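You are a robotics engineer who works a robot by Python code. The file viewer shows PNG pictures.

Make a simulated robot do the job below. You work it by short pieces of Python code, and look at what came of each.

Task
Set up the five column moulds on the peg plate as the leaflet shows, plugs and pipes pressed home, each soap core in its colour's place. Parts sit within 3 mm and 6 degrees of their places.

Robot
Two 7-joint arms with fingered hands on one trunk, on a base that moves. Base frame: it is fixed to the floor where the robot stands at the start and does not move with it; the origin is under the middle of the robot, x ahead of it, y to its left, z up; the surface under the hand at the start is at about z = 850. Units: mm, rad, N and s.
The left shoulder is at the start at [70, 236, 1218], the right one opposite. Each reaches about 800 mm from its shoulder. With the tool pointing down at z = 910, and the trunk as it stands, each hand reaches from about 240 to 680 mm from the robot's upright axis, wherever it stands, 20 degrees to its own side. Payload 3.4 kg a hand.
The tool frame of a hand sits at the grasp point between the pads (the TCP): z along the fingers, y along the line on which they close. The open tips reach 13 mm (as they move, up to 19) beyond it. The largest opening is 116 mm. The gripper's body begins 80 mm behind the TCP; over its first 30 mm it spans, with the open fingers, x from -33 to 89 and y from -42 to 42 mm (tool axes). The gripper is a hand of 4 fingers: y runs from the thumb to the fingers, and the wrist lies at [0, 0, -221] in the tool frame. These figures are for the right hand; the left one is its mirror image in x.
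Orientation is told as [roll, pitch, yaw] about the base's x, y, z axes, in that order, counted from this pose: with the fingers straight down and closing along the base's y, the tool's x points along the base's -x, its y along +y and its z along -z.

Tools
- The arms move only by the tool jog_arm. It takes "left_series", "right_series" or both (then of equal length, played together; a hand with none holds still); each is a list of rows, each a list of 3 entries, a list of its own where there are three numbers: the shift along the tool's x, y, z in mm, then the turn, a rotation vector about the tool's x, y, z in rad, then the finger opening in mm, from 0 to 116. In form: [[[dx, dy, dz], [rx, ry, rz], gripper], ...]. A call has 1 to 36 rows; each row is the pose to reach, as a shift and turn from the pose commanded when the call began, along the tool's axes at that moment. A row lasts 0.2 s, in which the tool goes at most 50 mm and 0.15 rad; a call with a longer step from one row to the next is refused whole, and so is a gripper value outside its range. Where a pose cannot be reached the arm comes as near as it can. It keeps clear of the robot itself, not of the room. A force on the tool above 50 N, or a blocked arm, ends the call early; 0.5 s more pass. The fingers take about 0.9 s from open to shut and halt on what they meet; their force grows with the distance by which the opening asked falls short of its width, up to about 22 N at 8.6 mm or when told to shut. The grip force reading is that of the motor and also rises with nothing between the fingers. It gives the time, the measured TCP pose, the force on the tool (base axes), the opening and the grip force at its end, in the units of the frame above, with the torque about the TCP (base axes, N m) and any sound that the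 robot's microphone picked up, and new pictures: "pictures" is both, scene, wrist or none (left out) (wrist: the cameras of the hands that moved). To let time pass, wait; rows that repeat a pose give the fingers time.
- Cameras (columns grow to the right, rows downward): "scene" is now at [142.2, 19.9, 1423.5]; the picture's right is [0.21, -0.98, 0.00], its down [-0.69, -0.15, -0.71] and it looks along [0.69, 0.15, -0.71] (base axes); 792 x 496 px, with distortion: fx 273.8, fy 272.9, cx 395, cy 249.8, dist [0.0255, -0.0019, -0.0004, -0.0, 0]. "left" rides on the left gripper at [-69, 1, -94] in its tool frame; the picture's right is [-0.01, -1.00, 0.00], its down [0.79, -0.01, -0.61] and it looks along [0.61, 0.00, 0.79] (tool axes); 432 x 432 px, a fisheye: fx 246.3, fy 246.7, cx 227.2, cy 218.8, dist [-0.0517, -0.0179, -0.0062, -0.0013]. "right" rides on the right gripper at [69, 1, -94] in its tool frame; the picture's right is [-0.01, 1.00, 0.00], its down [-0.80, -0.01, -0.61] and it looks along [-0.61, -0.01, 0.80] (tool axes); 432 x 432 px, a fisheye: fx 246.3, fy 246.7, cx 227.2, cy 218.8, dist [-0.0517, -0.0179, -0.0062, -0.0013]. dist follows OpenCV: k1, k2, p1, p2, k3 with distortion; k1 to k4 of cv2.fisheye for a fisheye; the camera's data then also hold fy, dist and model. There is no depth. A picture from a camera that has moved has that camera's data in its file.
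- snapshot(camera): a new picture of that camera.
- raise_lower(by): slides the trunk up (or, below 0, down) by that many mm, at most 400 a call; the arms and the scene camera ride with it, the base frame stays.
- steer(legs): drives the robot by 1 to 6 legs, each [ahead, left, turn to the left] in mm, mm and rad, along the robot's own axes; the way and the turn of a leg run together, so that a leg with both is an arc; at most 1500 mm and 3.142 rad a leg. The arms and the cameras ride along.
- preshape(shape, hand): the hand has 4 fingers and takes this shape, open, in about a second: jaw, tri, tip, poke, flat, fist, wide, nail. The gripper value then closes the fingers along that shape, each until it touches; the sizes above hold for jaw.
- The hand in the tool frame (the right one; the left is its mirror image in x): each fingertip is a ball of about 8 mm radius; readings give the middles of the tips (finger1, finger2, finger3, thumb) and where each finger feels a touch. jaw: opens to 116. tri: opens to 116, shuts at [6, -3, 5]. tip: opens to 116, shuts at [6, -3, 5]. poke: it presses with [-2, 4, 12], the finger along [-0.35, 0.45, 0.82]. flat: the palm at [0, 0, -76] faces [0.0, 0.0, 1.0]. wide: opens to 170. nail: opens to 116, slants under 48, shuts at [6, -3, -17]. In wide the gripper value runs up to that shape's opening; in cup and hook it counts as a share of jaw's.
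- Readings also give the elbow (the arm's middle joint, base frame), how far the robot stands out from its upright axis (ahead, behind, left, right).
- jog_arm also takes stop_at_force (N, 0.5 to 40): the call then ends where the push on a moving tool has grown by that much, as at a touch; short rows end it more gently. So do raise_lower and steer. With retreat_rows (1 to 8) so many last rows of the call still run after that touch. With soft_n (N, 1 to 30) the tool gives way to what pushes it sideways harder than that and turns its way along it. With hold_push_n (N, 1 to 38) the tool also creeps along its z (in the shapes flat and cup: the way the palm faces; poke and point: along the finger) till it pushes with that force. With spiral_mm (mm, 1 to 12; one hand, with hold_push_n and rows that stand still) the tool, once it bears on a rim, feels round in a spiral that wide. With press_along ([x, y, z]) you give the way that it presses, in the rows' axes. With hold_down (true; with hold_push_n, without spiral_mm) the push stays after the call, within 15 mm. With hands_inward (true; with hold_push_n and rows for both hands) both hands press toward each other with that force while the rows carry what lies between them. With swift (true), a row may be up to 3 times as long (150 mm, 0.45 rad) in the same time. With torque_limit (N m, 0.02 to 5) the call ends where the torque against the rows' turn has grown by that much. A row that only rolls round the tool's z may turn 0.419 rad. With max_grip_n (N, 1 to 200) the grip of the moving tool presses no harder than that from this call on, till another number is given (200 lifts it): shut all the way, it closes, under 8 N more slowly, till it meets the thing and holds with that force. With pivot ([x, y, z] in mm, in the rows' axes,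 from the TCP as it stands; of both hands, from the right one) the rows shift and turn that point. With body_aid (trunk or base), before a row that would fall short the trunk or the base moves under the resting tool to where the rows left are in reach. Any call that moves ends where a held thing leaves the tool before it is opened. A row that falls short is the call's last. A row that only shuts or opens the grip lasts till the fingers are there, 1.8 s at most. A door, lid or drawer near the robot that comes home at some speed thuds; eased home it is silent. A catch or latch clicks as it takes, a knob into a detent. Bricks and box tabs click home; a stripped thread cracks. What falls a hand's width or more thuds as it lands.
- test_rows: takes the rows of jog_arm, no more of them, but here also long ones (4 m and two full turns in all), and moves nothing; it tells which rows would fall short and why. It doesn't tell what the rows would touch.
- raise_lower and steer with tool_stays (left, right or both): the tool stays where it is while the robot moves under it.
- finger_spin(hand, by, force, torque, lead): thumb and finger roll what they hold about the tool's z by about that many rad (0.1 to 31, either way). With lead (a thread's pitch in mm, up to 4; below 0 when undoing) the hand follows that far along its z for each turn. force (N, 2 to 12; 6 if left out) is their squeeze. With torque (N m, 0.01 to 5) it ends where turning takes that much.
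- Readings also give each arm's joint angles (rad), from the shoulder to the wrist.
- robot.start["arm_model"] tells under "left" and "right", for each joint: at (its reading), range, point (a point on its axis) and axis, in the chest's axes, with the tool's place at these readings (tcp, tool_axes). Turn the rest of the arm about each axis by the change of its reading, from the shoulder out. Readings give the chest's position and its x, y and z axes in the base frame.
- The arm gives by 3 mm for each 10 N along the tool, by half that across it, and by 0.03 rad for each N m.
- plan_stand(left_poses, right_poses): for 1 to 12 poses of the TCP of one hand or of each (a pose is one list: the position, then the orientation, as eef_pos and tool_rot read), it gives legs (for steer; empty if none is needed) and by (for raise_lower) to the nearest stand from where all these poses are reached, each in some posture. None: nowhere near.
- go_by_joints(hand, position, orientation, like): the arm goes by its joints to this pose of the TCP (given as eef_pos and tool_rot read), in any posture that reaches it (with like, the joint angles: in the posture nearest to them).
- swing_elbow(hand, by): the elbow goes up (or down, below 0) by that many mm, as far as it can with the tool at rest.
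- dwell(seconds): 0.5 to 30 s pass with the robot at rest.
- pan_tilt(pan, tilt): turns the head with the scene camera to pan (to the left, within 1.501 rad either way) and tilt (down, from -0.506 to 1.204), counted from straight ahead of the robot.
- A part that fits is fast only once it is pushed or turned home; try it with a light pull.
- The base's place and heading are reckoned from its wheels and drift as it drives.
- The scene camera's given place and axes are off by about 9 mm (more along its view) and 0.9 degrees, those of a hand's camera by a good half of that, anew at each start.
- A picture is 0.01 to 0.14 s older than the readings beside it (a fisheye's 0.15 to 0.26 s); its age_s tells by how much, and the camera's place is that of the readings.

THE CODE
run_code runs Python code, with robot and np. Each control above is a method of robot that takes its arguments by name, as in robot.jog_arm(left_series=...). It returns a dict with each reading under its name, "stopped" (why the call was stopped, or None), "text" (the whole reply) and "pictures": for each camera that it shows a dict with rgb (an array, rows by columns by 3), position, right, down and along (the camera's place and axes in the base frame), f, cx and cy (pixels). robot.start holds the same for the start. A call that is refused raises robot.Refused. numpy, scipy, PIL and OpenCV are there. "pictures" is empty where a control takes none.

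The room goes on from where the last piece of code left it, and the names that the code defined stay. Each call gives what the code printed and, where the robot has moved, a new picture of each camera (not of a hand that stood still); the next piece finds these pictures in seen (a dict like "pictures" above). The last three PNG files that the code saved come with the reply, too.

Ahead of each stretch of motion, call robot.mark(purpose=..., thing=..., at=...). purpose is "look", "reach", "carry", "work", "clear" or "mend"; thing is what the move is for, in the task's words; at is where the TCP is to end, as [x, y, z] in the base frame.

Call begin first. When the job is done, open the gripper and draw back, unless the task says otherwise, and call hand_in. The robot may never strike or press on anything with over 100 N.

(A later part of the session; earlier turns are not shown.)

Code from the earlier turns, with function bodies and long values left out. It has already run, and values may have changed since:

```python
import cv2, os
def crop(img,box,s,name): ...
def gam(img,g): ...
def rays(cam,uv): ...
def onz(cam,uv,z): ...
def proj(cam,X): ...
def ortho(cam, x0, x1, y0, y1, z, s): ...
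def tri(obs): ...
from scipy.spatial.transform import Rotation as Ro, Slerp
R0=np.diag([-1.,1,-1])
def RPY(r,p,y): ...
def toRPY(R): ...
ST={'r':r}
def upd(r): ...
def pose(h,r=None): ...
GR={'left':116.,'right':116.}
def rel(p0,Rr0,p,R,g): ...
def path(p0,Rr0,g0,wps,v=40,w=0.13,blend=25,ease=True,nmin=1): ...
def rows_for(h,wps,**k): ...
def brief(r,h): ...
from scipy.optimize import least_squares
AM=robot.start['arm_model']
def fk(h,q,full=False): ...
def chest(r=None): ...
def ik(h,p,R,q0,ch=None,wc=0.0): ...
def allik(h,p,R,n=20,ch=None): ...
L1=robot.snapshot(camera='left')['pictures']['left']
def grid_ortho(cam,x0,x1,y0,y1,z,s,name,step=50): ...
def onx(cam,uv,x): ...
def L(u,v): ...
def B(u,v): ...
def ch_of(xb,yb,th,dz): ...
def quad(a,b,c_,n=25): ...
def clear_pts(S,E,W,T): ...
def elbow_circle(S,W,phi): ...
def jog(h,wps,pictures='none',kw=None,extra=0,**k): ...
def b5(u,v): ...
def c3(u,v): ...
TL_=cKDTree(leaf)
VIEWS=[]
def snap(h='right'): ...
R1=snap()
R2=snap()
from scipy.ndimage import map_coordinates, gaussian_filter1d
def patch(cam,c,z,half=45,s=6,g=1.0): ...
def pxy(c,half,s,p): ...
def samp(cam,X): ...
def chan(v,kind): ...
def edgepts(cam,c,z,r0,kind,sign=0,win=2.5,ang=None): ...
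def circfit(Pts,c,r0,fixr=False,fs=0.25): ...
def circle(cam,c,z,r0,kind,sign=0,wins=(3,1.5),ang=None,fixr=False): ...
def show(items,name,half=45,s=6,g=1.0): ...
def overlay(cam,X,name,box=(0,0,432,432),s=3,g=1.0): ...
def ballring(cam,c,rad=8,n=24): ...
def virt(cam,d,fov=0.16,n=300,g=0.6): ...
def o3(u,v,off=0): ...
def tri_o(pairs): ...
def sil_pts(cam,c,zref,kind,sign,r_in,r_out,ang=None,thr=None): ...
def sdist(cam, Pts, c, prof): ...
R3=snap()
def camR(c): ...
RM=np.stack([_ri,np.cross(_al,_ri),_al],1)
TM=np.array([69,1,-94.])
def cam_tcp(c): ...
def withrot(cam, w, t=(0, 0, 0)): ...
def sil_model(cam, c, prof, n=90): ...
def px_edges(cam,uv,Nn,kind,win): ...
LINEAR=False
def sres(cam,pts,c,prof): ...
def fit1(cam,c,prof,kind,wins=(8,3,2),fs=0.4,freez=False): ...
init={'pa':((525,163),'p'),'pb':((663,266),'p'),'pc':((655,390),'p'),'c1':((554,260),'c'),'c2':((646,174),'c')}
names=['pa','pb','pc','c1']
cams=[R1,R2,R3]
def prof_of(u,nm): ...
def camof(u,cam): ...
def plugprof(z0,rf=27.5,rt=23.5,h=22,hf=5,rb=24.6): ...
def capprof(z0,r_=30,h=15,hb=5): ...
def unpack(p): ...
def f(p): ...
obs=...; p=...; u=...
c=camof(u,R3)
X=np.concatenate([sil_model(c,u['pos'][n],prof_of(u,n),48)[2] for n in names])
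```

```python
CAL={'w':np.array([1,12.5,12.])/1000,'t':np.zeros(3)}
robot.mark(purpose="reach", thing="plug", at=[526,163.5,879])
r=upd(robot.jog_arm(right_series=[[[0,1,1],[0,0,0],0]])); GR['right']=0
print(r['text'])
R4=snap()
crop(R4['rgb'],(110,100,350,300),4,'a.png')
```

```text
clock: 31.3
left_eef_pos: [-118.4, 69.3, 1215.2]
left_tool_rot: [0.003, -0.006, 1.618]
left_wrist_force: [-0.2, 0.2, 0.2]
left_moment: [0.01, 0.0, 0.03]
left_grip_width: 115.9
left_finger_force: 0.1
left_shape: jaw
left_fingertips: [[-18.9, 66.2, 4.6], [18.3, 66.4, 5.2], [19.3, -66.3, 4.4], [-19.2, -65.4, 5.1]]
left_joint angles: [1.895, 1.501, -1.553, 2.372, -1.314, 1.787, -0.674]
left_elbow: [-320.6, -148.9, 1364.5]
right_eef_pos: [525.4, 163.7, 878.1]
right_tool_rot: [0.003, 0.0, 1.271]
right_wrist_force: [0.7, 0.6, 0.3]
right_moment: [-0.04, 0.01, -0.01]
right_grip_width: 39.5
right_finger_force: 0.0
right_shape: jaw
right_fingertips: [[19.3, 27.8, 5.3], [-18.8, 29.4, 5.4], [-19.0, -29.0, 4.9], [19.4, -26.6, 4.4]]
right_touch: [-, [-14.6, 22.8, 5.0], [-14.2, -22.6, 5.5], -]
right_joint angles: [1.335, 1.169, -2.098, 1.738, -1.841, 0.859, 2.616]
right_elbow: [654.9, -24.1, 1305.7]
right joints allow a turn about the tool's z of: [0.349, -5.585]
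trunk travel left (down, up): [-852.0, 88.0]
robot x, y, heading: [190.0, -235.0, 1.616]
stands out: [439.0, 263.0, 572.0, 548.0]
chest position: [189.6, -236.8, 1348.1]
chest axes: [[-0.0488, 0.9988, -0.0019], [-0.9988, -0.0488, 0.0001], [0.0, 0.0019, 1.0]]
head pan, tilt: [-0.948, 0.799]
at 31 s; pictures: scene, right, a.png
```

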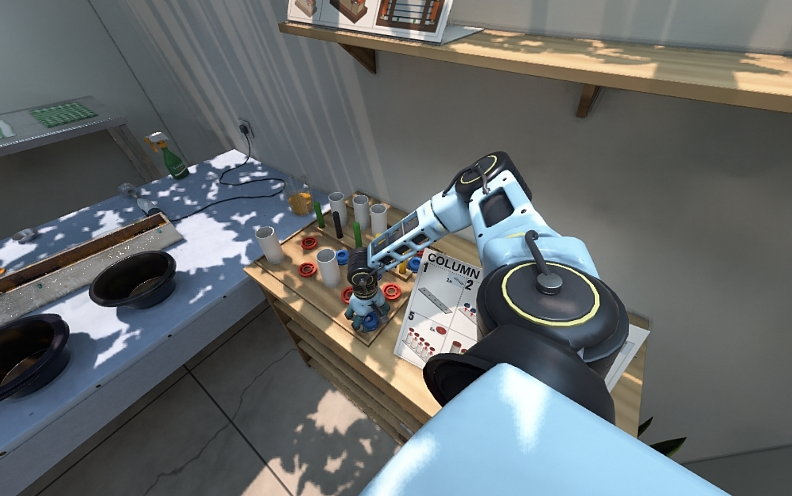

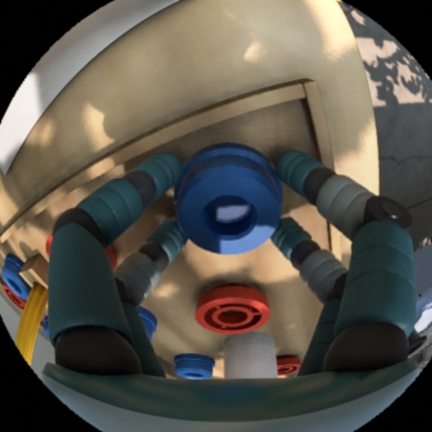

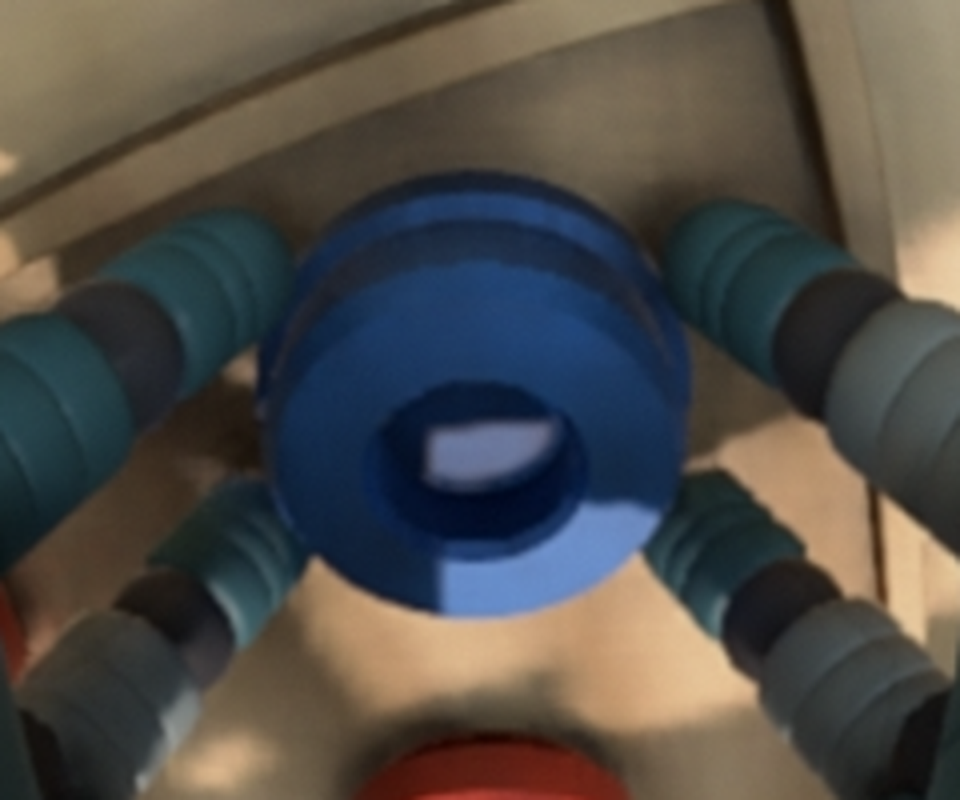

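```python
R4=snap(); r=ST['r']
print({k:v for k,v in r.items() if k.startswith('right') or k=='clock'})
```

```text
{'clock': 31.3, 'right_eef_pos': [525.4, 163.7, 878.1], 'right_tool_rot': [0.003, 0.0, 1.271], 'right_wrist_force': [0.7, 0.6, 0.3], 'right_moment': [-0.04, 0.01, -0.01], 'right_grip_width': 39.5, 'right_finger_force': 0.0, 'right_shape': 'jaw', 'right_fingertips': [[19.3, 27.8, 5.3], [-18.8, 29.4, 5.4], [-19.0, -29.0, 4.9], [19.4, -26.6, 4.4]], 'right_touch': [None, [-14.6, 22.8, 5.0], [-14.2, -22.6, 5.5], None], 'right_joint angles': [1.335, 1.169, -2.098, 1.738, -1.841, 0.859, 2.616], 'right_elbow': [654.9, -24.1, 1305.7], "right joints allow a turn about the tool's z of": [0.349, -5.585]}
at 31 s; pictures: none, as the robot has not moved
```

```python
t=robot.snapshot(camera='right'); print(t['text'],[k for k in t])
r=upd(robot.dwell(seconds=0.5))
print({k:v for k,v in r.items() if k.startswith('right') or k=='clock'})
R4=snap()
crop(R4['rgb'],(110,100,350,300),3,'a.png')
```

```text
taken ['stopped', 'text', 'taken', 'pictures']
{'clock': 32.0, 'right_eef_pos': [525.4, 163.9, 878.2], 'right_tool_rot': [0.003, 0.0, 1.271], 'right_wrist_force': [-0.1, 1.1, -0.4], 'right_mean force': [-0.15, 0.07, 0.27], 'right_moment': [0.01, 0.0, -0.02], 'right_grip_width': 30.5, 'right_finger_force': 14.5, 'right_shape': 'jaw', 'right_fingertips': [[19.6, 20.7, 3.2], [-18.8, 25.3, 3.9], [-19.3, -24.8, 4.2], [19.5, -19.8, 3.9]], 'right_touch': [[14.4, 15.9, 3.9], [-14.8, 20.8, 4.9], [-15.3, -21.7, 4.0], [15.2, -15.8, 3.6]], 'right_joint angles': [1.335, 1.168, -2.098, 1.738, -1.841, 0.859, 2.616], 'right_elbow': [654.9, -24.1, 1305.7]}
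at 32 s; pictures: scene, right, a.png
```

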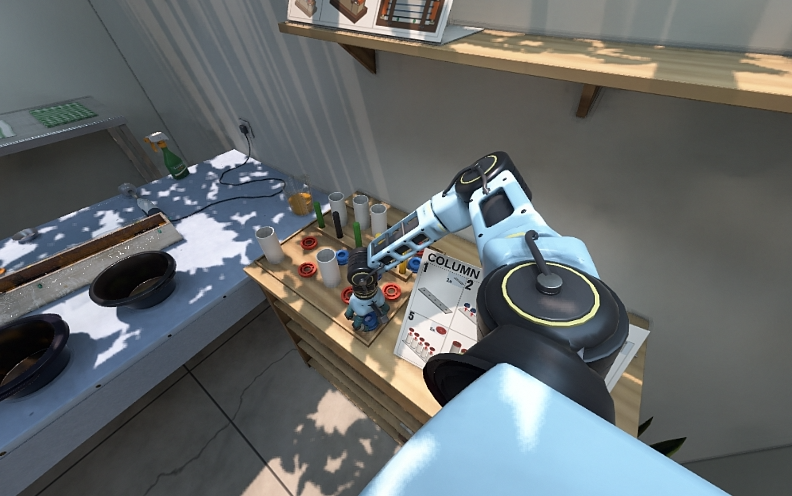

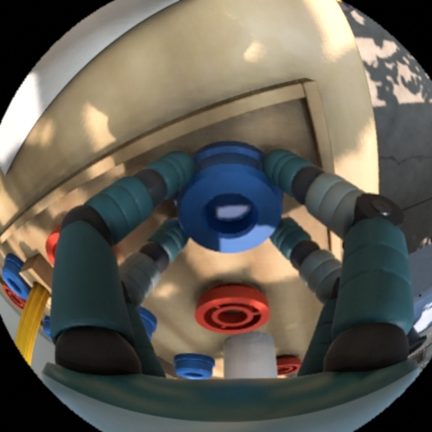

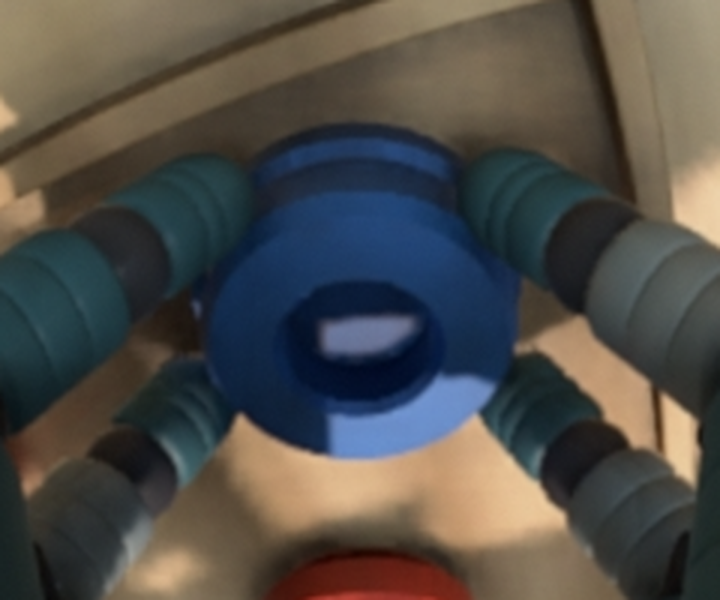

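```python
def jac(h,q):
    t0,Rr=fk(h,q); J=np.zeros((6,7))
    for i in range(7):
        d=q.copy(); d[i]+=1e-5; t,R=fk(h,d); J[:3,i]=(t-t0)/1e-5; J[3:,i]=Ro.from_matrix(R@Rr.T).as_rotvec()/1e-5*300
    return t0,Rr,J
def simik(h,q,poses,ch,k=0.0,qref=None,sub=3):
    c,C=ch; q=np.array(q,float); out=[]
    for p,R,g in poses:
        pc=C.T@(p-c); Rc=C.T@R
        for it in range(sub):
            t,Rr,J=jac(h,q); e=np.r_[pc-t,300*Ro.from_matrix(Rc@Rr.T).as_rotvec()]
            Ji=J.T@np.linalg.inv(J@J.T+25*np.eye(6)); dq=Ji@e
            if k: dq+=(np.eye(7)-np.linalg.pinv(J)@J)@(qref-q)*k
            q=q+dq
        out.append(q.copy())
    return out
def elb(q,ch,h='right'):
    c,C=ch; t,Rt,pts=fk(h,q,True); return C@pts[1]+c,C@pts[3]+c,C@pts[5]+c,C@t+c
ch0=chest(robot.start); p0,Rr0=pose('right',robot.start)
qs=simik('right',robot.start['right_joint angles'],path(p0,Rr0,0,[((394,-347,1000),RPY(0,0,-0.35),0)],v=10),ch0)
print(qs[-1],elb(qs[-1],ch0)[1],'real [2.149 1.44 -2.176 2.094 -1.531 1.503 2.55] [129.4,-503.4,1239.1]')
ch1=chest()
qs=simik('right',[2.129,1.442,-2.155,2.093,-1.531,1.506,2.55],path(np.array([520,171,1124.]),RPY(0,0,1.27),0,[((526,166,953),None,0)],v=10),ch1)
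print(qs[-1],elb(qs[-1],ch1)[1],'real [1.665 1.299 -2.225 1.923 -1.759 1.037 2.588] [673,-46,1335.5]')
qs=simik('right',qs[-1],path(np.array([526,166,953.]),RPY(0,0,1.27),0,[((526,163,880),None,0)],v=10),ch1)
print(qs[-1],elb(qs[-1],ch1)[1],'real [1.335 1.169 -2.098 1.738 -1.841 0.859 2.616] [655,-24,1306]')
def phi_of(S,E,W):
    u=(W-S)/np.linalg.norm(W-S); up=np.array([0,0,1.])-u*u[2]; up/=np.linalg.norm(up); side=np.cross(u,up)
    return np.degrees(np.arctan2((E-S)@side,(E-S)@up))
for q in (robot.start['right_joint angles'],[2.149,1.44,-2.176,2.094,-1.531,1.503,2.55],[1.665,1.299,-2.225,1.923,-1.759,1.037,2.588],[1.335,1.169,-2.098,1.738,-1.841,0.859,2.616]):
    print(phi_of(*elb(np.array(q),ch1)[:3]))
```

```text
[ 2.2   1.41 -2.23  2.08 -1.51  1.49  2.55] [ 132.57 -502.38 1243.04] real [2.149 1.44 -2.176 2.094 -1.531 1.503 2.55] [129.4,-503.4,1239.1]
[ 1.76  1.25 -2.36  1.9  -1.73  0.98  2.6 ] [ 670.79  -38.7  1347.86] real [1.665 1.299 -2.225 1.923 -1.759 1.037 2.588] [673,-46,1335.5]
[ 1.56  1.09 -2.39  1.73 -1.75  0.76  2.65] [ 649.17   -3.36 1325.24] real [1.335 1.169 -2.098 1.738 -1.841 0.859 2.616] [655,-24,1306]
65.02930405143465
85.61857733481368
70.65708191576432
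65.57651474548841
at 32 s; pictures: none, as the robot has not moved
```

```python
def calcam(c): return withrot(c,CAL['w'],CAL['t'])
PLUG=lambda z0: plugprof(z0,27.8,22.3,24.3,6.5,24.6)
x,pts,m=fit1(calcam(R4),(523,164),PLUG(858),'blue',wins=(3,2,2)); t,Rt=cam_tcp(R4); print(x,len(pts),m,t,Rt.T@(np.r_[x[:2],858]-t))
x,pts,m=fit1(calcam(R4),(523,164),PLUG(858),'blue',wins=(3,2,2),freez=True); print(x,len(pts),m)
# map -> reading frame
MAP={'a':0.042,'o':np.array([525,164.])-Ro.from_euler('z',0.042).as_matrix()[:2,:2]@np.array([532,157.])}
def rot2(a): return np.array([[np.cos(a),-np.sin(a)],[np.sin(a),np.cos(a)]])
def m2r(X): X=np.array(X,float); X[...,:2]=X[...,:2]@rot2(MAP['a']).T+MAP['o']; return X
def r2m(X): X=np.array(X,float); X[...,:2]=(X[...,:2]-MAP['o'])@rot2(MAP['a']); return X
def check(wps,q=None,ch=None,p0=None,R_0=None,verbose=True):
    pp,RR=pose('right'); p0=pp if p0 is None else p0; R_0=RR if R_0 is None else R_0
    q=np.array(ST['r']['right_joint angles']) if q is None else q; ch=ch or chest()
    ps=path(p0,R_0,0,wps,v=20,w=0.07); qs=simik('right',q,ps,ch); rg=np.array(AM['right']['range']); worst=[999,999,9,0,999]
    for i,(q,pz) in enumerate(zip(qs,ps)):
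        S,E,W,T=elb(q,ch); cl=clear_pts(*[r2m(v) for v in (S,E,W,T)]); mg=np.min(np.minimum(q-rg[:,0],rg[:,1]-q))
        camp=r2m(np.array([pz[0]+pz[1]@np.array(v) for v in ([85,0,-100],[0,60,0],[0,-60,0],[0,0,0])])); hc=TL_.query(camp)[0].min()-20
        worst=[min(worst[0],cl[0]),min(worst[1],cl[1]),min(worst[2],mg),max(worst[3],np.linalg.norm(W-S)),min(worst[4],hc)]
        if verbose and (i%4==3 or i==len(qs)-1): print(np.round(T),'E',np.round(E),'phi',round(phi_of(S,E,W)),cl,round(hc),q)
    print('worst leaflet/shelf/limit/reach/hand',np.array(worst),'end E',np.round(E),'phi',round(phi_of(S,E,W)),q)
    return qs[-1]
PEGM=np.array([[847+14*i,-73-84.5*i] for i in range(5)],float)
pg=m2r(PEGM[0]); psi=1.775; hv=pg+69*np.array([np.cos(psi),np.sin(psi)]); print(pg,hv)
W1=[((527,170,960),None,0),((590,225,1045),RPY(0,0,1.4),0),((765,185,1045),RPY(0,0,1.6),0),((825,70,1000),RPY(0,0,1.72),0),((hv[0],hv[1],945),RPY(0,0,psi),0)]
_=check(W1+[((pg[0],pg[1],900),None,0),((pg[0],pg[1],875),None,0)])
```

```text
[522.54 163.73   0.  ] 64 0.3456836656493549 [525.93 164.31 877.76] [ 1.57  2.98 19.77]
[522.51 162.96   0.82] 61 0.21534655169240402
[849.38 -52.57] [835.39  15.  ]
[528. 170. 947.] E [ 674.  -47. 1326.] phi 73 [55, 64] 59 [ 1.48  1.29 -2.05  1.87 -1.78  1.04  2.57]
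[ 562.  200. 1007.] E [ 679.  -59. 1339.] phi 77 [76, 51] 55 [ 1.6   1.34 -1.97  1.81 -1.66  1.2   2.32]
[ 614.  219. 1045.] E [ 683.  -67. 1345.] phi 80 [84, 45] 37 [ 1.66  1.38 -1.93  1.66 -1.58  1.31  2.05]
[ 691.  202. 1045.] E [ 690.  -93. 1343.] phi 79 [84, 42] 51 [ 1.67  1.48 -1.93  1.53 -1.55  1.31  1.72]
[ 763.  180. 1042.] E [ 693. -107. 1341.] phi 78 [117, 41] 121 [ 1.66  1.53 -1.93  1.35 -1.51  1.31  1.4 ]
[ 800.  118. 1019.] E [ 698. -153. 1336.] phi 76 [129, 43] 133 [ 1.63  1.7  -1.96  1.39 -1.52  1.24  1.21]
[828.  55. 985.] E [ 696. -189. 1334.] phi 71 [132, 47] 161 [ 1.59  1.82 -2.04  1.4  -1.5   1.13  1.02]
[839.  -2. 933.] E [ 694. -205. 1331.] phi 60 [109, 52] 182 [ 1.57  1.87 -2.22  1.37 -1.42  0.94  0.86]
[849. -53. 883.] E [ 694. -201. 1320.] phi 47 [89, 60] 203 [ 1.65  1.84 -2.52  1.25 -1.24  0.75  0.68]
[849. -53. 875.] E [ 694. -194. 1318.] phi 45 [86, 61] 206 [ 1.68  1.81 -2.59  1.22 -1.19  0.72  0.66]
worst leaflet/shelf/limit/reach/hand [ 29.    41.    -0.03 506.04  27.73] end E [ 694. -194. 1318.] phi 45 [ 1.68  1.81 -2.59  1.22 -1.19  0.72  0.66]
at 32 s; pictures: none, as the robot has not moved
```

```python
CAL['t']=np.array([-4,-2.5,0.])
robot.mark(purpose="carry", thing="plug", at=[pg[0],pg[1],877])
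r=jog('right',W1,v=36)
def st(r=None):
    r=r or ST['r']; brief(r,'right'); print('  q',r['right_joint angles'],'E',r['right_elbow'],'chest',r['chest position'],'base',r['robot x, y, heading'],'tips',r['right_fingertips'],{k:v for k,v in r.items() if k not in KNOWN and not k.startswith('left')})
KNOWN=set(robot.start.keys())|{'right_touch',"right joints allow a turn about the tool's z of"}
st(); R5=snap()
crop(R5['rgb'],(70,0,380,280),4,'a.png')
```

```text
right pos [837.4, 14.6, 943.2] rot [0.006, -0.001, 1.771] F [0.0, 0.3, -1.3] M [0.01, 0.01, 0.0] w 30.0 ff 15.3 stop None
  q [1.628, 1.873, -2.199, 1.374, -1.459, 1.005, 0.892] E [689.8, -201.8, 1327.6] chest [191.0, -239.0, 1346.3] base [190.0, -235.0, 1.616] tips [[19.3, 20.7, 2.9], [-18.9, 24.3, 4.0], [-19.3, -24.2, 3.8], [19.4, -19.2, 3.3]] {}
at 37 s; pictures: scene, right, a.png
```

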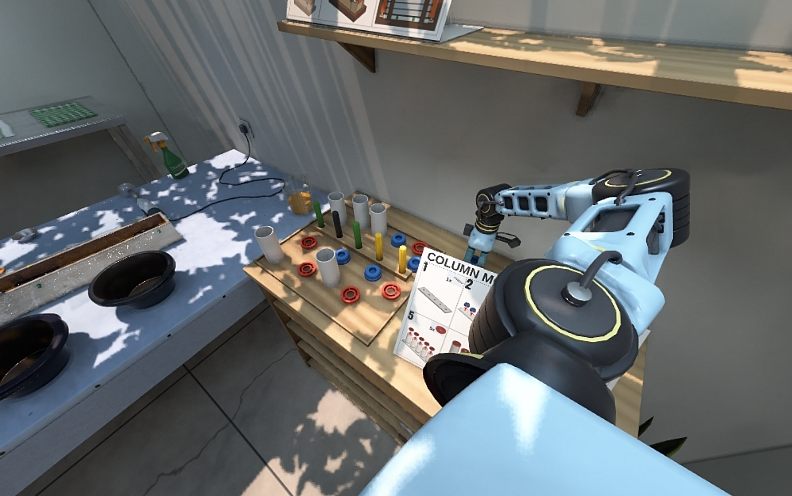

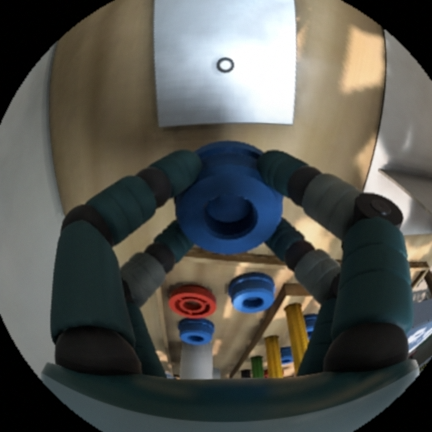

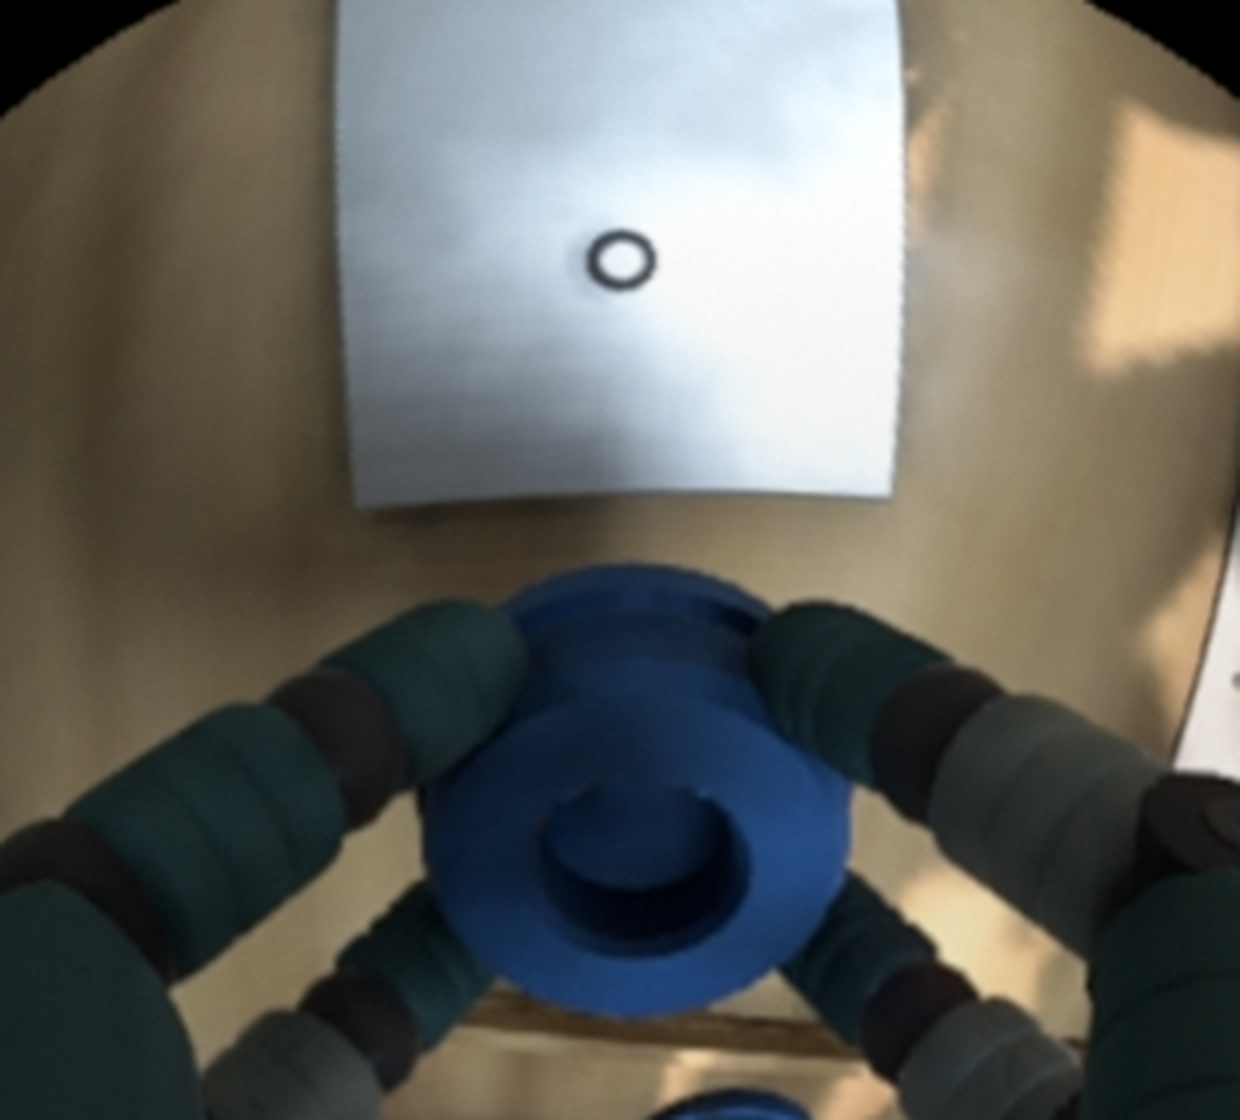

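```python
def toolcam(c):
    """calibrated camera expressed in a frame with the TCP at origin, z up (tool -z), x,y = tool -x, y"""
    t,Rt=cam_tcp(c); cc=calcam(c); M=R0@Rt.T; o=dict(cc)
    o['position']=M@(cc['position']-t)
    for k in ('right','down','along'): o[k]=M@cc[k]
    return o
def held(c,prof,kind,x0=(2.5,0),freez=True,wins=(5,3,2)):
    x,pts,m=fit1(toolcam(c),x0,prof,kind,wins=wins,freez=freez)
    return np.array([-x[0],x[1],-(prof[0][1]+x[2])]),len(pts),round(m,2)
for c in (R4,R5): print(held(c,PLUG(-20),'blue'),held(c,PLUG(-20),'blue',freez=False))
def peg(c,guess,z=866):
    cc=calcam(c); 
    # dark ring search
    im=ortho(cc,guess[0]-15,guess[0]+15,guess[1]-15,guess[1]+15,z,4).astype(np.float32).mean(2)
    yy,xx=np.mgrid[-30:31,-30:31]; rr=np.hypot(xx,yy)/4; T=(-np.exp(-((rr-5)/1.0)**2)).astype(np.float32)
    m=cv2.matchTemplate(im,T,cv2.TM_CCOEFF_NORMED); i,j=np.unravel_index(m.argmax(),m.shape)
    g=np.array([guess[0]+15-(i+30)/4,guess[1]+15-(j+30)/4])
    a=circle(cc,g,z,4.0,'lin',-1,wins=(1.5,1)); b=circle(cc,g,z,6,'lin',1,wins=(1.5,1))
    return g,m.max(),a,b
o=peg(R5,pg); print(o,calcam(R5)['position'],cam_tcp(R5)[0],toRPY(cam_tcp(R5)[1]))
cc=calcam(R5)
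print(onz(cc,[(70+356/4-.375,507/4-.375),(70+892/4-.375,497/4-.375)],858))
show([(cc,pg,866,[o[2][0],o[3][0]])],'a.png',half=15,s=12)
```

```text
(array([-1.66,  0.3 , 18.9 ]), 62, 0.21) (array([-2.68,  0.57, 20.  ]), 64, 0.37)
(array([-0.99, -0.46, 17.25]), 60, 0.23) (array([-3.84, -0.64, 20.  ]), 38, 0.23)
(array([848.88, -46.07]), np.float32(0.9052181), (array([848.77, -46.13,   3.58]), 0.0940326540292804, 1.0), (array([848.94, -46.1 ,   5.8 ]), 0.007465944417816228, 1.0)) [ 851.25  -47.68 1036.39] [836.16  15.8  942.56] [ 0.01 -0.    1.77]
[[889.51   8.33 858.  ]
 [790.01 -12.11 858.  ]]
at 37 s; pictures: a.png
```

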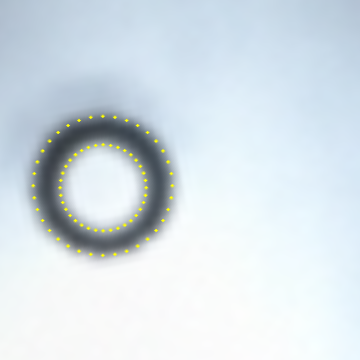

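```python
def best_pose(c=None):
    """TCP pose now: mean of the reading and the camera-derived pose"""
    c=c or VIEWS[-1]; t,Rt=cam_tcp(c); return t,Rt
def jogp(wps,kw=None,extra=0,start=None,**k):
    p0,Rr0=start or best_pose()
    rows=[rel(p0,Rr0,*q) for q in path(p0,Rr0,GR['right'],wps,**k)]
    rows+=[rows[-1]]*extra
    r=upd(robot.jog_arm(right_series=rows,**(kw or {})))
    GR['right']=rows[-1][2]
    snap(); return r
def tgt_for(xy,hd,psi):
    return np.array(xy[:2])-(RPY(0,0,psi)@np.array([hd[0],hd[1],0]))[:2]
T=tgt_for((848.85,-46.1),(-1.3,-0.4),psi); print(T)
robot.mark(purpose="carry", thing="plug", at=[T[0],T[1],877])
r=jogp([((T[0],T[1],912),RPY(0,0,psi),0),((T[0],T[1],893),None,0)],v=22,blend=10)
st(); t,Rt=best_pose(); print(t,toRPY(Rt)*1000)
crop(VIEWS[-1]['rgb'],(110,0,350,270),3,'a.png')
```

```text
[848.72 -47.45]
right pos [847.5, -47.1, 897.1] rot [-0.008, 0.001, 1.779] F [-1.2, 0.4, 0.8] M [0.01, 0.02, 0.02] w 30.2 ff 15.3 stop None
  q [1.663, 1.923, -2.409, 1.312, -1.386, 0.838, 0.745] E [690.5, -217.2, 1319.0] chest [190.9, -239.3, 1345.9] base [190.0, -235.0, 1.616] tips [[19.3, 20.7, 2.9], [-19.1, 24.8, 3.7], [-19.3, -24.2, 3.8], [19.0, -19.2, 3.6]] {}
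[848.89 -47.86 896.05] [  -2.35    2.26 1780.2 ]
at 39 s; pictures: scene, right, a.png
```

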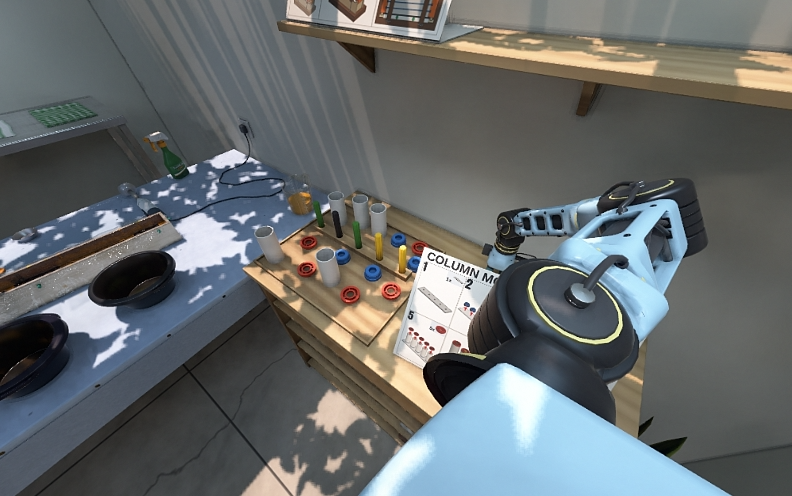

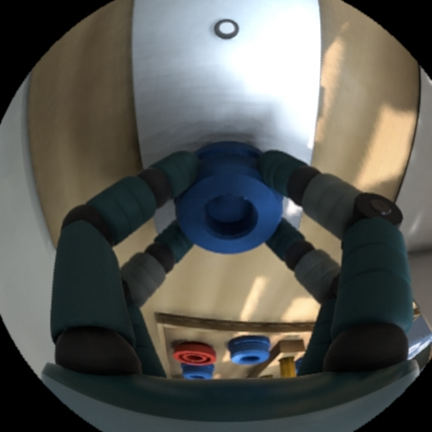

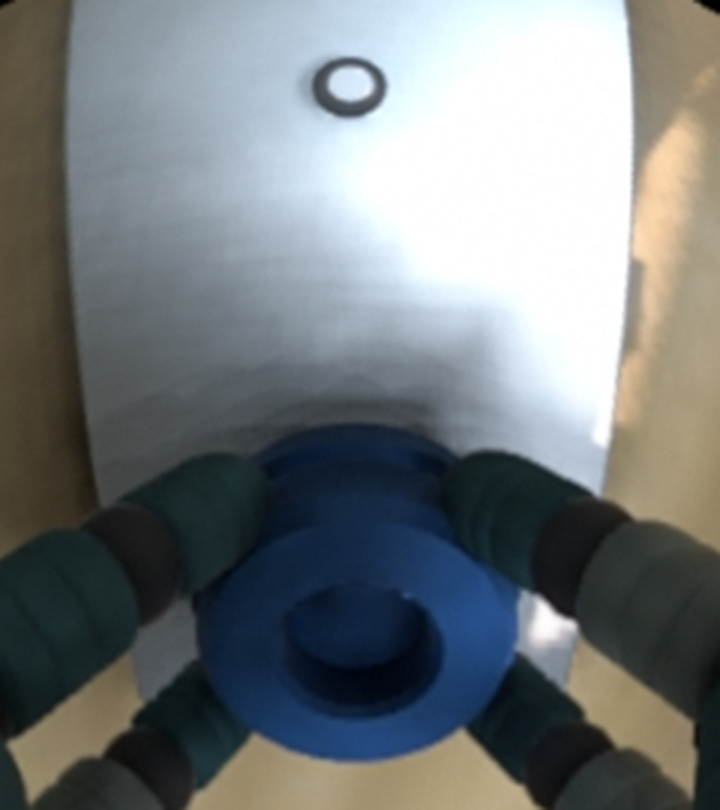

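```python
R6=VIEWS[-1]
o=peg(R6,m2r(PEGM[1])+[0,6]); print(o)
robot.mark(purpose="work", thing="plug", at=[T[0],T[1],877])
r=jogp([((T[0],T[1],868),RPY(0,0,psi),0)],v=3,ease=False,kw=dict(stop_at_force=14))
st(); t,Rt=best_pose(); print(t,toRPY(Rt)*1000); print(r['text'].split('head pan')[1])
print(held(VIEWS[-1],PLUG(-18),'blue'))
crop(VIEWS[-1]['rgb'],(110,0,350,270),3,'a.png')
```

```text
(array([ 866.66, -130.91]), np.float32(0.88797957), (array([ 866.47, -131.26,    3.62]), 0.08823088847777494, 1.0), (array([ 866.61, -130.63,    6.06]), 0.09595014918290845, 1.0))
right pos [848.2, -48.0, 880.5] rot [-0.008, -0.001, 1.777] F [2.8, -2.1, 1.8] M [0.08, -0.01, 0.0] w 30.9 ff 22.3 stop stopped in row 9 (right hand): the force on the tool changed by as much as was asked; the commanded pose now lies on the row's line, as far along as the tool got
  q [1.71, 1.881, -2.515, 1.269, -1.33, 0.784, 0.723] E [690.8, -209.9, 1311.4] chest [191.1, -237.8, 1343.5] base [190.0, -235.1, 1.616] tips [[19.0, 19.1, 3.4], [-19.3, 22.6, 3.1], [-19.3, -24.2, 3.8], [19.6, -19.0, 2.9]] {'heard': 'snap', 'stopped in row 9 (right hand)': "the force on the tool changed by as much as was asked; the commanded pose now lies on the row's line, as far along as the tool got"}
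[848.75 -47.12 880.66] [  -5.75   -0.71 1780.23]
, tilt: [-0.948, 0.799]
heard: snap
stopped in row 9 (right hand): the force on the tool changed by as much as was asked; the commanded pose now lies on the row's line, as far along as the tool got
(array([-1.06, -0.84, 16.97]), 57, 0.23)
at 41 s; pictures: scene, right, a.png
```

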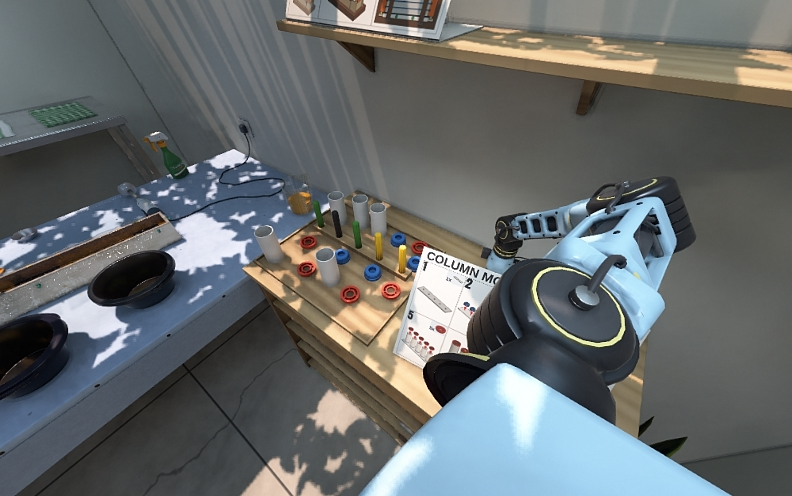

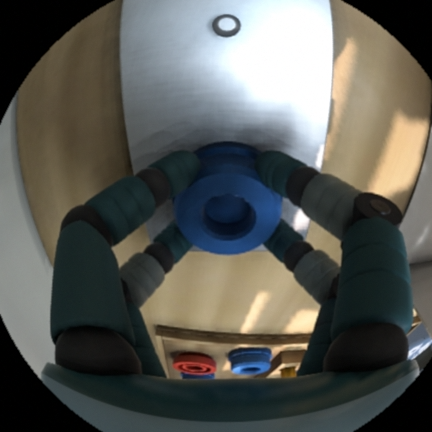

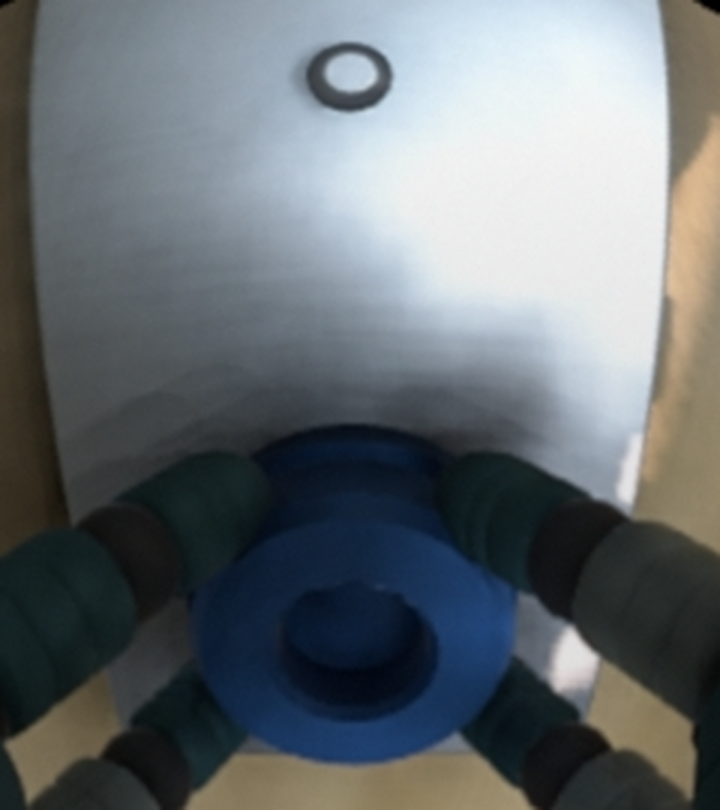

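```python
R7=VIEWS[-1]
def plate_edges(c,ctr,psi,z,along=(-70,-30)):
    cc=calcam(c); u_=np.array([np.cos(psi),np.sin(psi)]); n_=np.array([np.sin(psi),-np.cos(psi)]); out=[]
    for sg in (1,-1):
        a=np.linspace(*along,15); b=sg*np.arange(42,60,0.1)
        X=np.array(ctr)[None,None,:2]+a[:,None,None]*u_+b[None,:,None]*n_; X=np.concatenate([X,np.full(X.shape[:2]+(1,),z)],-1)
        v=samp(cc,X); g=-gaussian_filter1d(v[...,2],4,axis=1,order=1); out.append(np.median(b[g.argmax(1)]))
    return np.array(out)
for z in (858,860,862,864):
    print(z,[ (lambda e:(round(e[0]-e[1],2),round(e.mean(),2)))(plate_edges(c,(848.85,-46.1),1.777,z,(-40,-30) if c is R5 else (-100,-60))) for c in (R5,R6,R7)])
for c in (R6,R7):
    print([peg(c,(866.5,-131),z)[2][0] for z in (868,872,876)])
```

```text
858 [(np.float64(100.8), np.float64(-0.4)), (np.float64(101.9), np.float64(-0.15)), (np.float64(103.0), np.float64(0.2))]
860 [(np.float64(99.6), np.float64(-0.4)), (np.float64(100.4), np.float64(-0.1)), (np.float64(101.2), np.float64(0.2))]
862 [(np.float64(98.5), np.float64(-0.35)), (np.float64(98.8), np.float64(-0.1)), (np.float64(99.5), np.float64(0.25))]
864 [(np.float64(97.4), np.float64(-0.3)), (np.float64(97.3), np.float64(-0.05)), (np.float64(97.7), np.float64(0.25))]
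[array([ 866.42, -130.93,    3.56]), array([ 866.33, -130.28,    3.45]), array([ 866.23, -129.62,    3.33])]
[array([ 866.31, -129.53,    3.56]), array([ 866.18, -128.84,    3.44]), array([ 866.07, -128.13,    3.3 ])]
at 41 s; pictures: none, as the robot has not moved
```

```python
def pull(F=4,n=4,step=1.5):
    r=upd(robot.jog_arm(right_series=[[[0,0,-step*(i+1)],[0,0,0],GR['right']] for i in range(n)],stop_at_force=F)); snap()
    print('pull:',r['right_wrist_force'],best_pose()[0],r['stopped'] and r['stopped'][:60],r.get('heard')); return r
robot.mark(purpose="work", thing="plug", at=[T[0],T[1],882])
r=pull(F=6)
print(held(VIEWS[-1],PLUG(-18),'blue'))
```

```text
pull: [3.9, -1.0, -2.0] [847.35 -48.38 880.84] stopped in row 4 (right hand): the force on the tool changed None
(array([-1.12, -1.06, 17.36]), 60, 0.23)
at 43 s; pictures: scene
```

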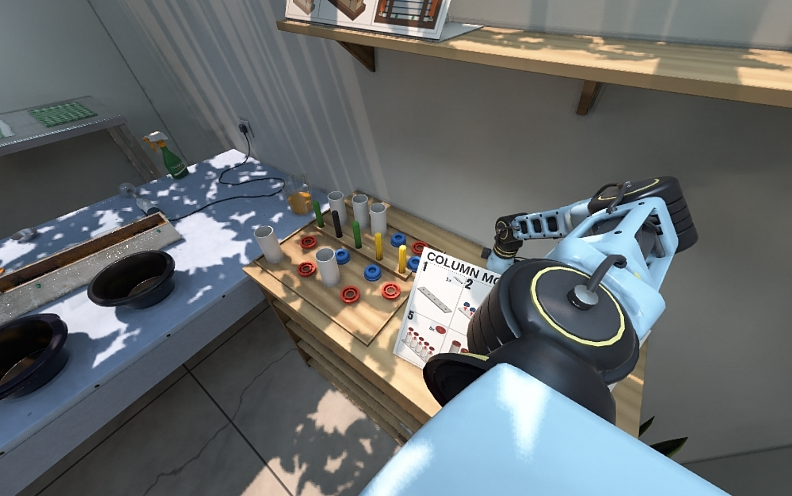

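```python
R8=VIEWS[-1]
for c in (R6,R7,R8):
    o=peg(c,(866.5,-130),872); X=np.r_[o[2][0][:2],872]; print(X,proj(calcam(c),[X])[0],cam_tcp(c)[0],c['tcp'],toRPY(cam_tcp(c)[1])*1000,toRPY(c['Rt'])*1000)
PEGR={0:np.array([848.85,-46.1])}
cc=calcam(R5)
print('Pd',fit1(cc,m2r(np.array([780,160.])),PLUG(858),'blue')[::2],'cap',fit1(cc,m2r(np.array([856,184.])),capprof(858,28.8,19.1,5.6),'red')[::2],'Pe',fit1(cc,m2r(np.array([837,271.])),PLUG(858),'blue')[::2])
print(m2r(np.array([[780,160.],[856,184],[837,271],[668,252],[727,170]])))
_=grid_ortho(L1,620,920,90,420,875,3.3,'a.png')
```

```text
[ 866.33 -130.28  872.  ] [226.49  27.41] [848.89 -47.86 896.05] [847.5 -47.1 897.1] [  -2.35    2.26 1780.2 ] [  -8.    1. 1779.]
[ 866.18 -128.84  872.  ] [226.6   23.67] [848.75 -47.12 880.66] [848.2 -48.  880.5] [  -5.75   -0.71 1780.23] [  -8.   -1. 1777.]
[ 865. -130.  872.] [225.5   23.92] [847.35 -48.38 880.84] [848.  -48.  880.9] [  -3.83    0.92 1778.03] [  -9.    1. 1777.]
Pd (array([773.95, 181.65,  -0.  ]), 0.24134460578703473) cap (array([841.87, 212.88,   0.  ]), 0.36342097832954157) Pe (array([830.55, 296.63,   0.  ]), 0.23410460488007234)
[[772.66 177.41]
 [847.58 204.58]
 [824.94 290.71]
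 [656.89 264.63]
 [719.28 185.18]]
at 43 s; pictures: a.png
```

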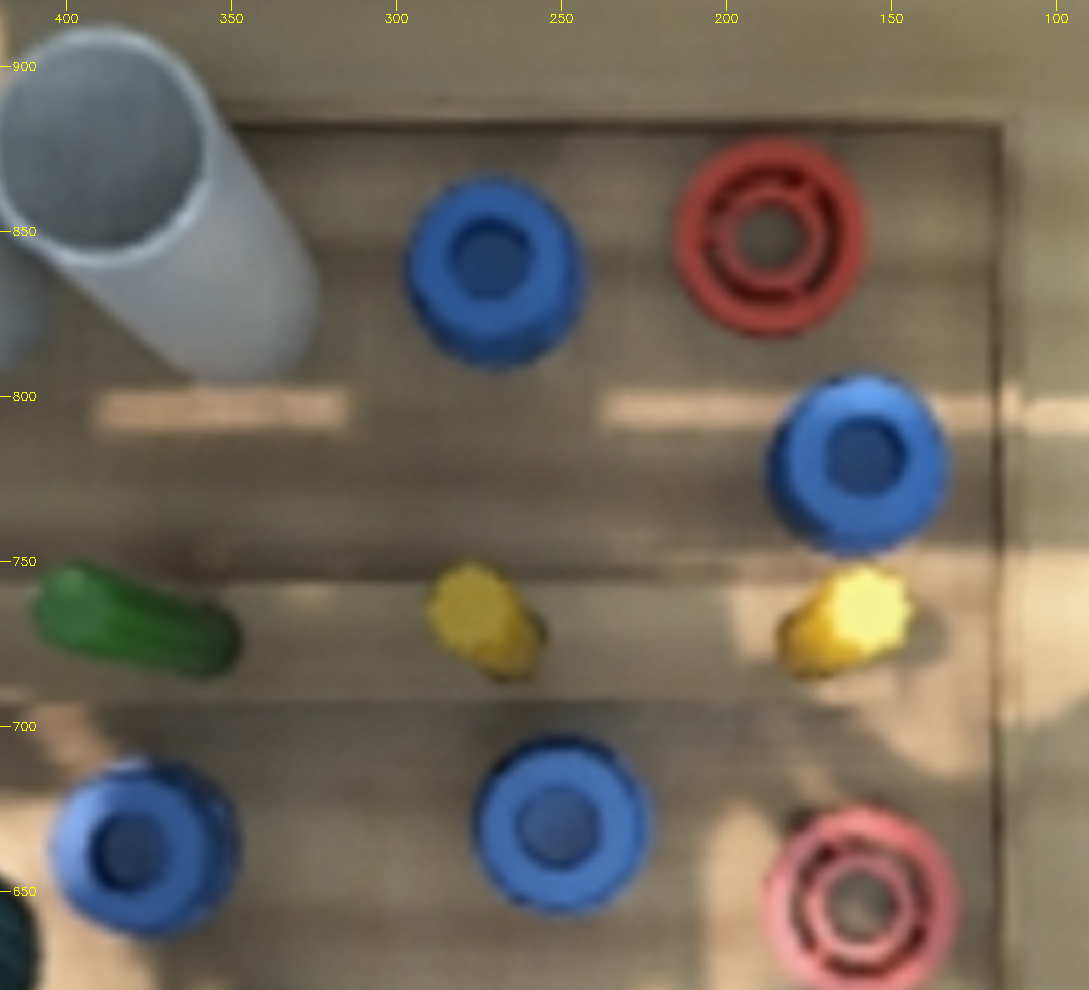

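```python
for cam in (R1,R2,R3):
    cc=calcam(cam); ys=np.arange(95,135,0.2); xs=np.arange(500,530,1.)
    X=np.stack([np.repeat(xs[:,None],len(ys),1),ys[None,:]+(xs[:,None]-515)*0.04,np.full((len(xs),len(ys)),864.)],-1)
    v=samp(cc,X).mean((0,2)); g=gaussian_filter1d(v,2,order=1)
    from scipy.signal import find_peaks
    pk,_=find_peaks(np.abs(g),height=0.5); print(cc['position'],[(round(ys[i],1),round(g[i],1)) for i in pk])
    xs=np.arange(455,495,0.2); ys=np.arange(130,150,1.)
    X=np.stack([xs[None,:]-(ys[:,None]-140)*0.04,np.repeat(ys[:,None],len(xs),1),np.full((len(ys),len(xs)),864.)],-1)
    v=samp(cc,X).mean((0,2)); g=gaussian_filter1d(v,2,order=1); pk,_=find_peaks(np.abs(g),height=0.5); print('   x',[(round(xs[i],1),round(g[i],1)) for i in pk])
pd=np.array([773.5,180.]); yd=np.radians(166.5)+0.042
t,Rt=best_pose()
W=[((t[0],t[1],925),None,54),((835,60,1000),RPY(0,0,2.3),54),((pd[0]+15,pd[1]-3,1010),RPY(0,0,yd),54)]
_=check(W+[((pd[0],pd[1],879),None,54)])
```

```text
[ 502.77  107.58 1217.42] [(np.float64(100.4), np.float64(1.2)), (np.float64(116.2), np.float64(-3.4)), (np.float64(120.4), np.float64(3.8)), (np.float64(126.0), np.float64(-2.1))]
   x [(np.float64(465.8), np.float64(-0.6)), (np.float64(470.2), np.float64(0.6)), (np.float64(475.6), np.float64(-2.8)), (np.float64(479.0), np.float64(0.5)), (np.float64(481.4), np.float64(0.5)), (np.float64(494.0), np.float64(1.4))]
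[ 508.27  103.08 1047.  ] [(np.float64(105.4), np.float64(-0.5)), (np.float64(113.6), np.float64(-1.0)), (np.float64(117.0), np.float64(-4.4)), (np.float64(118.6), np.float64(4.8)), (np.float64(124.6), np.float64(-4.0)), (np.float64(129.6), np.float64(0.7))]
   x [(np.float64(467.8), np.float64(-0.6)), (np.float64(469.4), np.float64(1.0)), (np.float64(475.4), np.float64(-7.7)), (np.float64(477.4), np.float64(3.3)), (np.float64(490.4), np.float64(0.6))]
[509.17 100.88 973.99] [(np.float64(108.6), np.float64(-0.6)), (np.float64(115.4), np.float64(-1.3)), (np.float64(118.6), np.float64(-6.7)), (np.float64(120.8), np.float64(8.0)), (np.float64(127.4), np.float64(-4.8)), (np.float64(132.6), np.float64(0.6))]
   x [(np.float64(458.6), np.float64(-0.6)), (np.float64(464.0), np.float64(-0.6)), (np.float64(468.2), np.float64(-1.5)), (np.float64(469.6), np.float64(0.7)), (np.float64(472.4), np.float64(-0.6)), (np.float64(475.6), np.float64(-10.2)), (np.float64(479.0), np.float64(3.8)), (np.float64(481.6), np.float64(0.8)), (np.float64(491.4), np.float64(0.5))]
[845. -30. 938.] E [ 690. -234. 1326.] phi 64 [106, 59] 181 [ 1.57  1.98 -2.17  1.42 -1.49  0.98  0.75]
[839.  27. 977.] E [ 696. -209. 1328.] phi 71 [127, 52] 173 [ 1.59  1.89 -2.04  1.42 -1.51  1.12  0.56]
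[ 827.   81. 1002.] E [ 700. -175. 1330.] phi 74 [131, 48] 168 [ 1.62  1.77 -1.98  1.37 -1.51  1.21  0.37]
[ 807.  131. 1006.] E [ 699. -135. 1331.] phi 74 [134, 46] 168 [ 1.62  1.63 -2.    1.31 -1.48  1.21  0.16]
[ 788.  175. 1000.] E [ 692.  -93. 1332.] phi 70 [134, 49] 174 [ 1.6   1.47 -2.02  1.2  -1.41  1.18 -0.05]
[779. 179. 926.] E [ 679.  -57. 1313.] phi 57 [96, 71] 197 [ 1.4   1.31 -2.09  1.06 -1.24  0.96 -0.1 ]
[773. 180. 879.] E [ 664.  -34. 1288.] phi 49 [67, 99] 212 [ 1.24  1.18 -2.09  0.91 -1.09  0.86 -0.17]
worst leaflet/shelf/limit/reach/hand [ 67.    46.     0.15 543.48 168.07] end E [ 664.  -34. 1288.] phi 49 [ 1.24  1.18 -2.09  0.91 -1.09  0.86 -0.17]
at 43 s; pictures: none, as the robot has not moved
```

```python
def best_pose(c=None):
    c=c or VIEWS[-1]; t,Rt=cam_tcp(c)
    return (t+c['tcp'])/2, Ro.from_matrix(np.array([Rt,c['Rt']])).mean().as_matrix()
def calcam(c):
    t,Rt=best_pose(c); o=dict(c); Rn=Rt@RM@Ro.from_rotvec(CAL['w']).as_matrix()
    o['right'],o['down'],o['along']=Rn.T; o['position']=t+Rt@(TM+CAL['t']); return o
def toolcam(c):
    t,Rt=best_pose(c); cc=calcam(c); M=R0@Rt.T; o=dict(cc)
    o['position']=M@(cc['position']-t)
    for k in ('right','down','along'): o[k]=M@cc[k]
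    return o
def jogp(wps,kw=None,extra=0,pre=None,**k):
    p0,Rr0=best_pose(); rows=[]
    if pre is not None:
        rows=[[[0,0,0],[0,0,0],float(pre)]]; GR['right']=pre
    rows+=[rel(p0,Rr0,*q) for q in path(p0,Rr0,GR['right'],wps,**k)]
    rows+=[rows[-1]]*extra
    r=upd(robot.jog_arm(right_series=rows,**(kw or {})))
    GR['right']=rows[-1][2]
    snap(); return r
def st(r=None):
    r=r or ST['r']; t,Rt=best_pose()
    print('tcp',t,'rpy',np.round(toRPY(Rt),3).tolist(),'F',r['right_wrist_force'],'w',r['right_grip_width'],'ff',r['right_finger_force'],'stop',r['stopped'] and r['stopped'][:70],'heard',r.get('heard'))
    print('  q',r['right_joint angles'],'E',r['right_elbow'],'chest z',r['chest position'][2],'base',r['robot x, y, heading'],{k:v for k,v in r.items() if k not in KNOWN and not k.startswith('left') and not k.startswith('stopped') and k!='heard'})
robot.mark(purpose="clear", thing="plug", at=[t[0],t[1],925])
r=jogp([((t[0],t[1],915),None,54)],pre=54,v=25,ease=False)
robot.mark(purpose="reach", thing="plug", at=[pd[0],pd[1],879])
r=jogp([((842,10,965),RPY(0,0,2.0),54),((830,70,1000),RPY(0,0,2.35),52),((pd[0]+15,pd[1]-3,1000),RPY(0,0,yd),52)],v=36)
st(); c=VIEWS[-1]; cc=calcam(c)
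print('Pd',fit1(cc,pd,PLUG(858),'blue')[::2])
_=grid_ortho(cc,680,900,90,330,875,4,'a.png',20)
```

```text
tcp [ 789.53  176.52 1000.45] rpy [0.002, -0.001, 2.942] F [0.3, -0.2, -0.3] w 52.6 ff 0.0 stop None heard None
  q [1.566, 1.47, -1.983, 1.19, -1.41, 1.185, -0.061] E [687.4, -91.5, 1333.8] chest z 1346.1 base [190.0, -235.0, 1.616] {}
Pd (array([775.64, 179.82,   0.  ]), 0.19945867354210267)
at 48 s; pictures: scene, right, a.png
```

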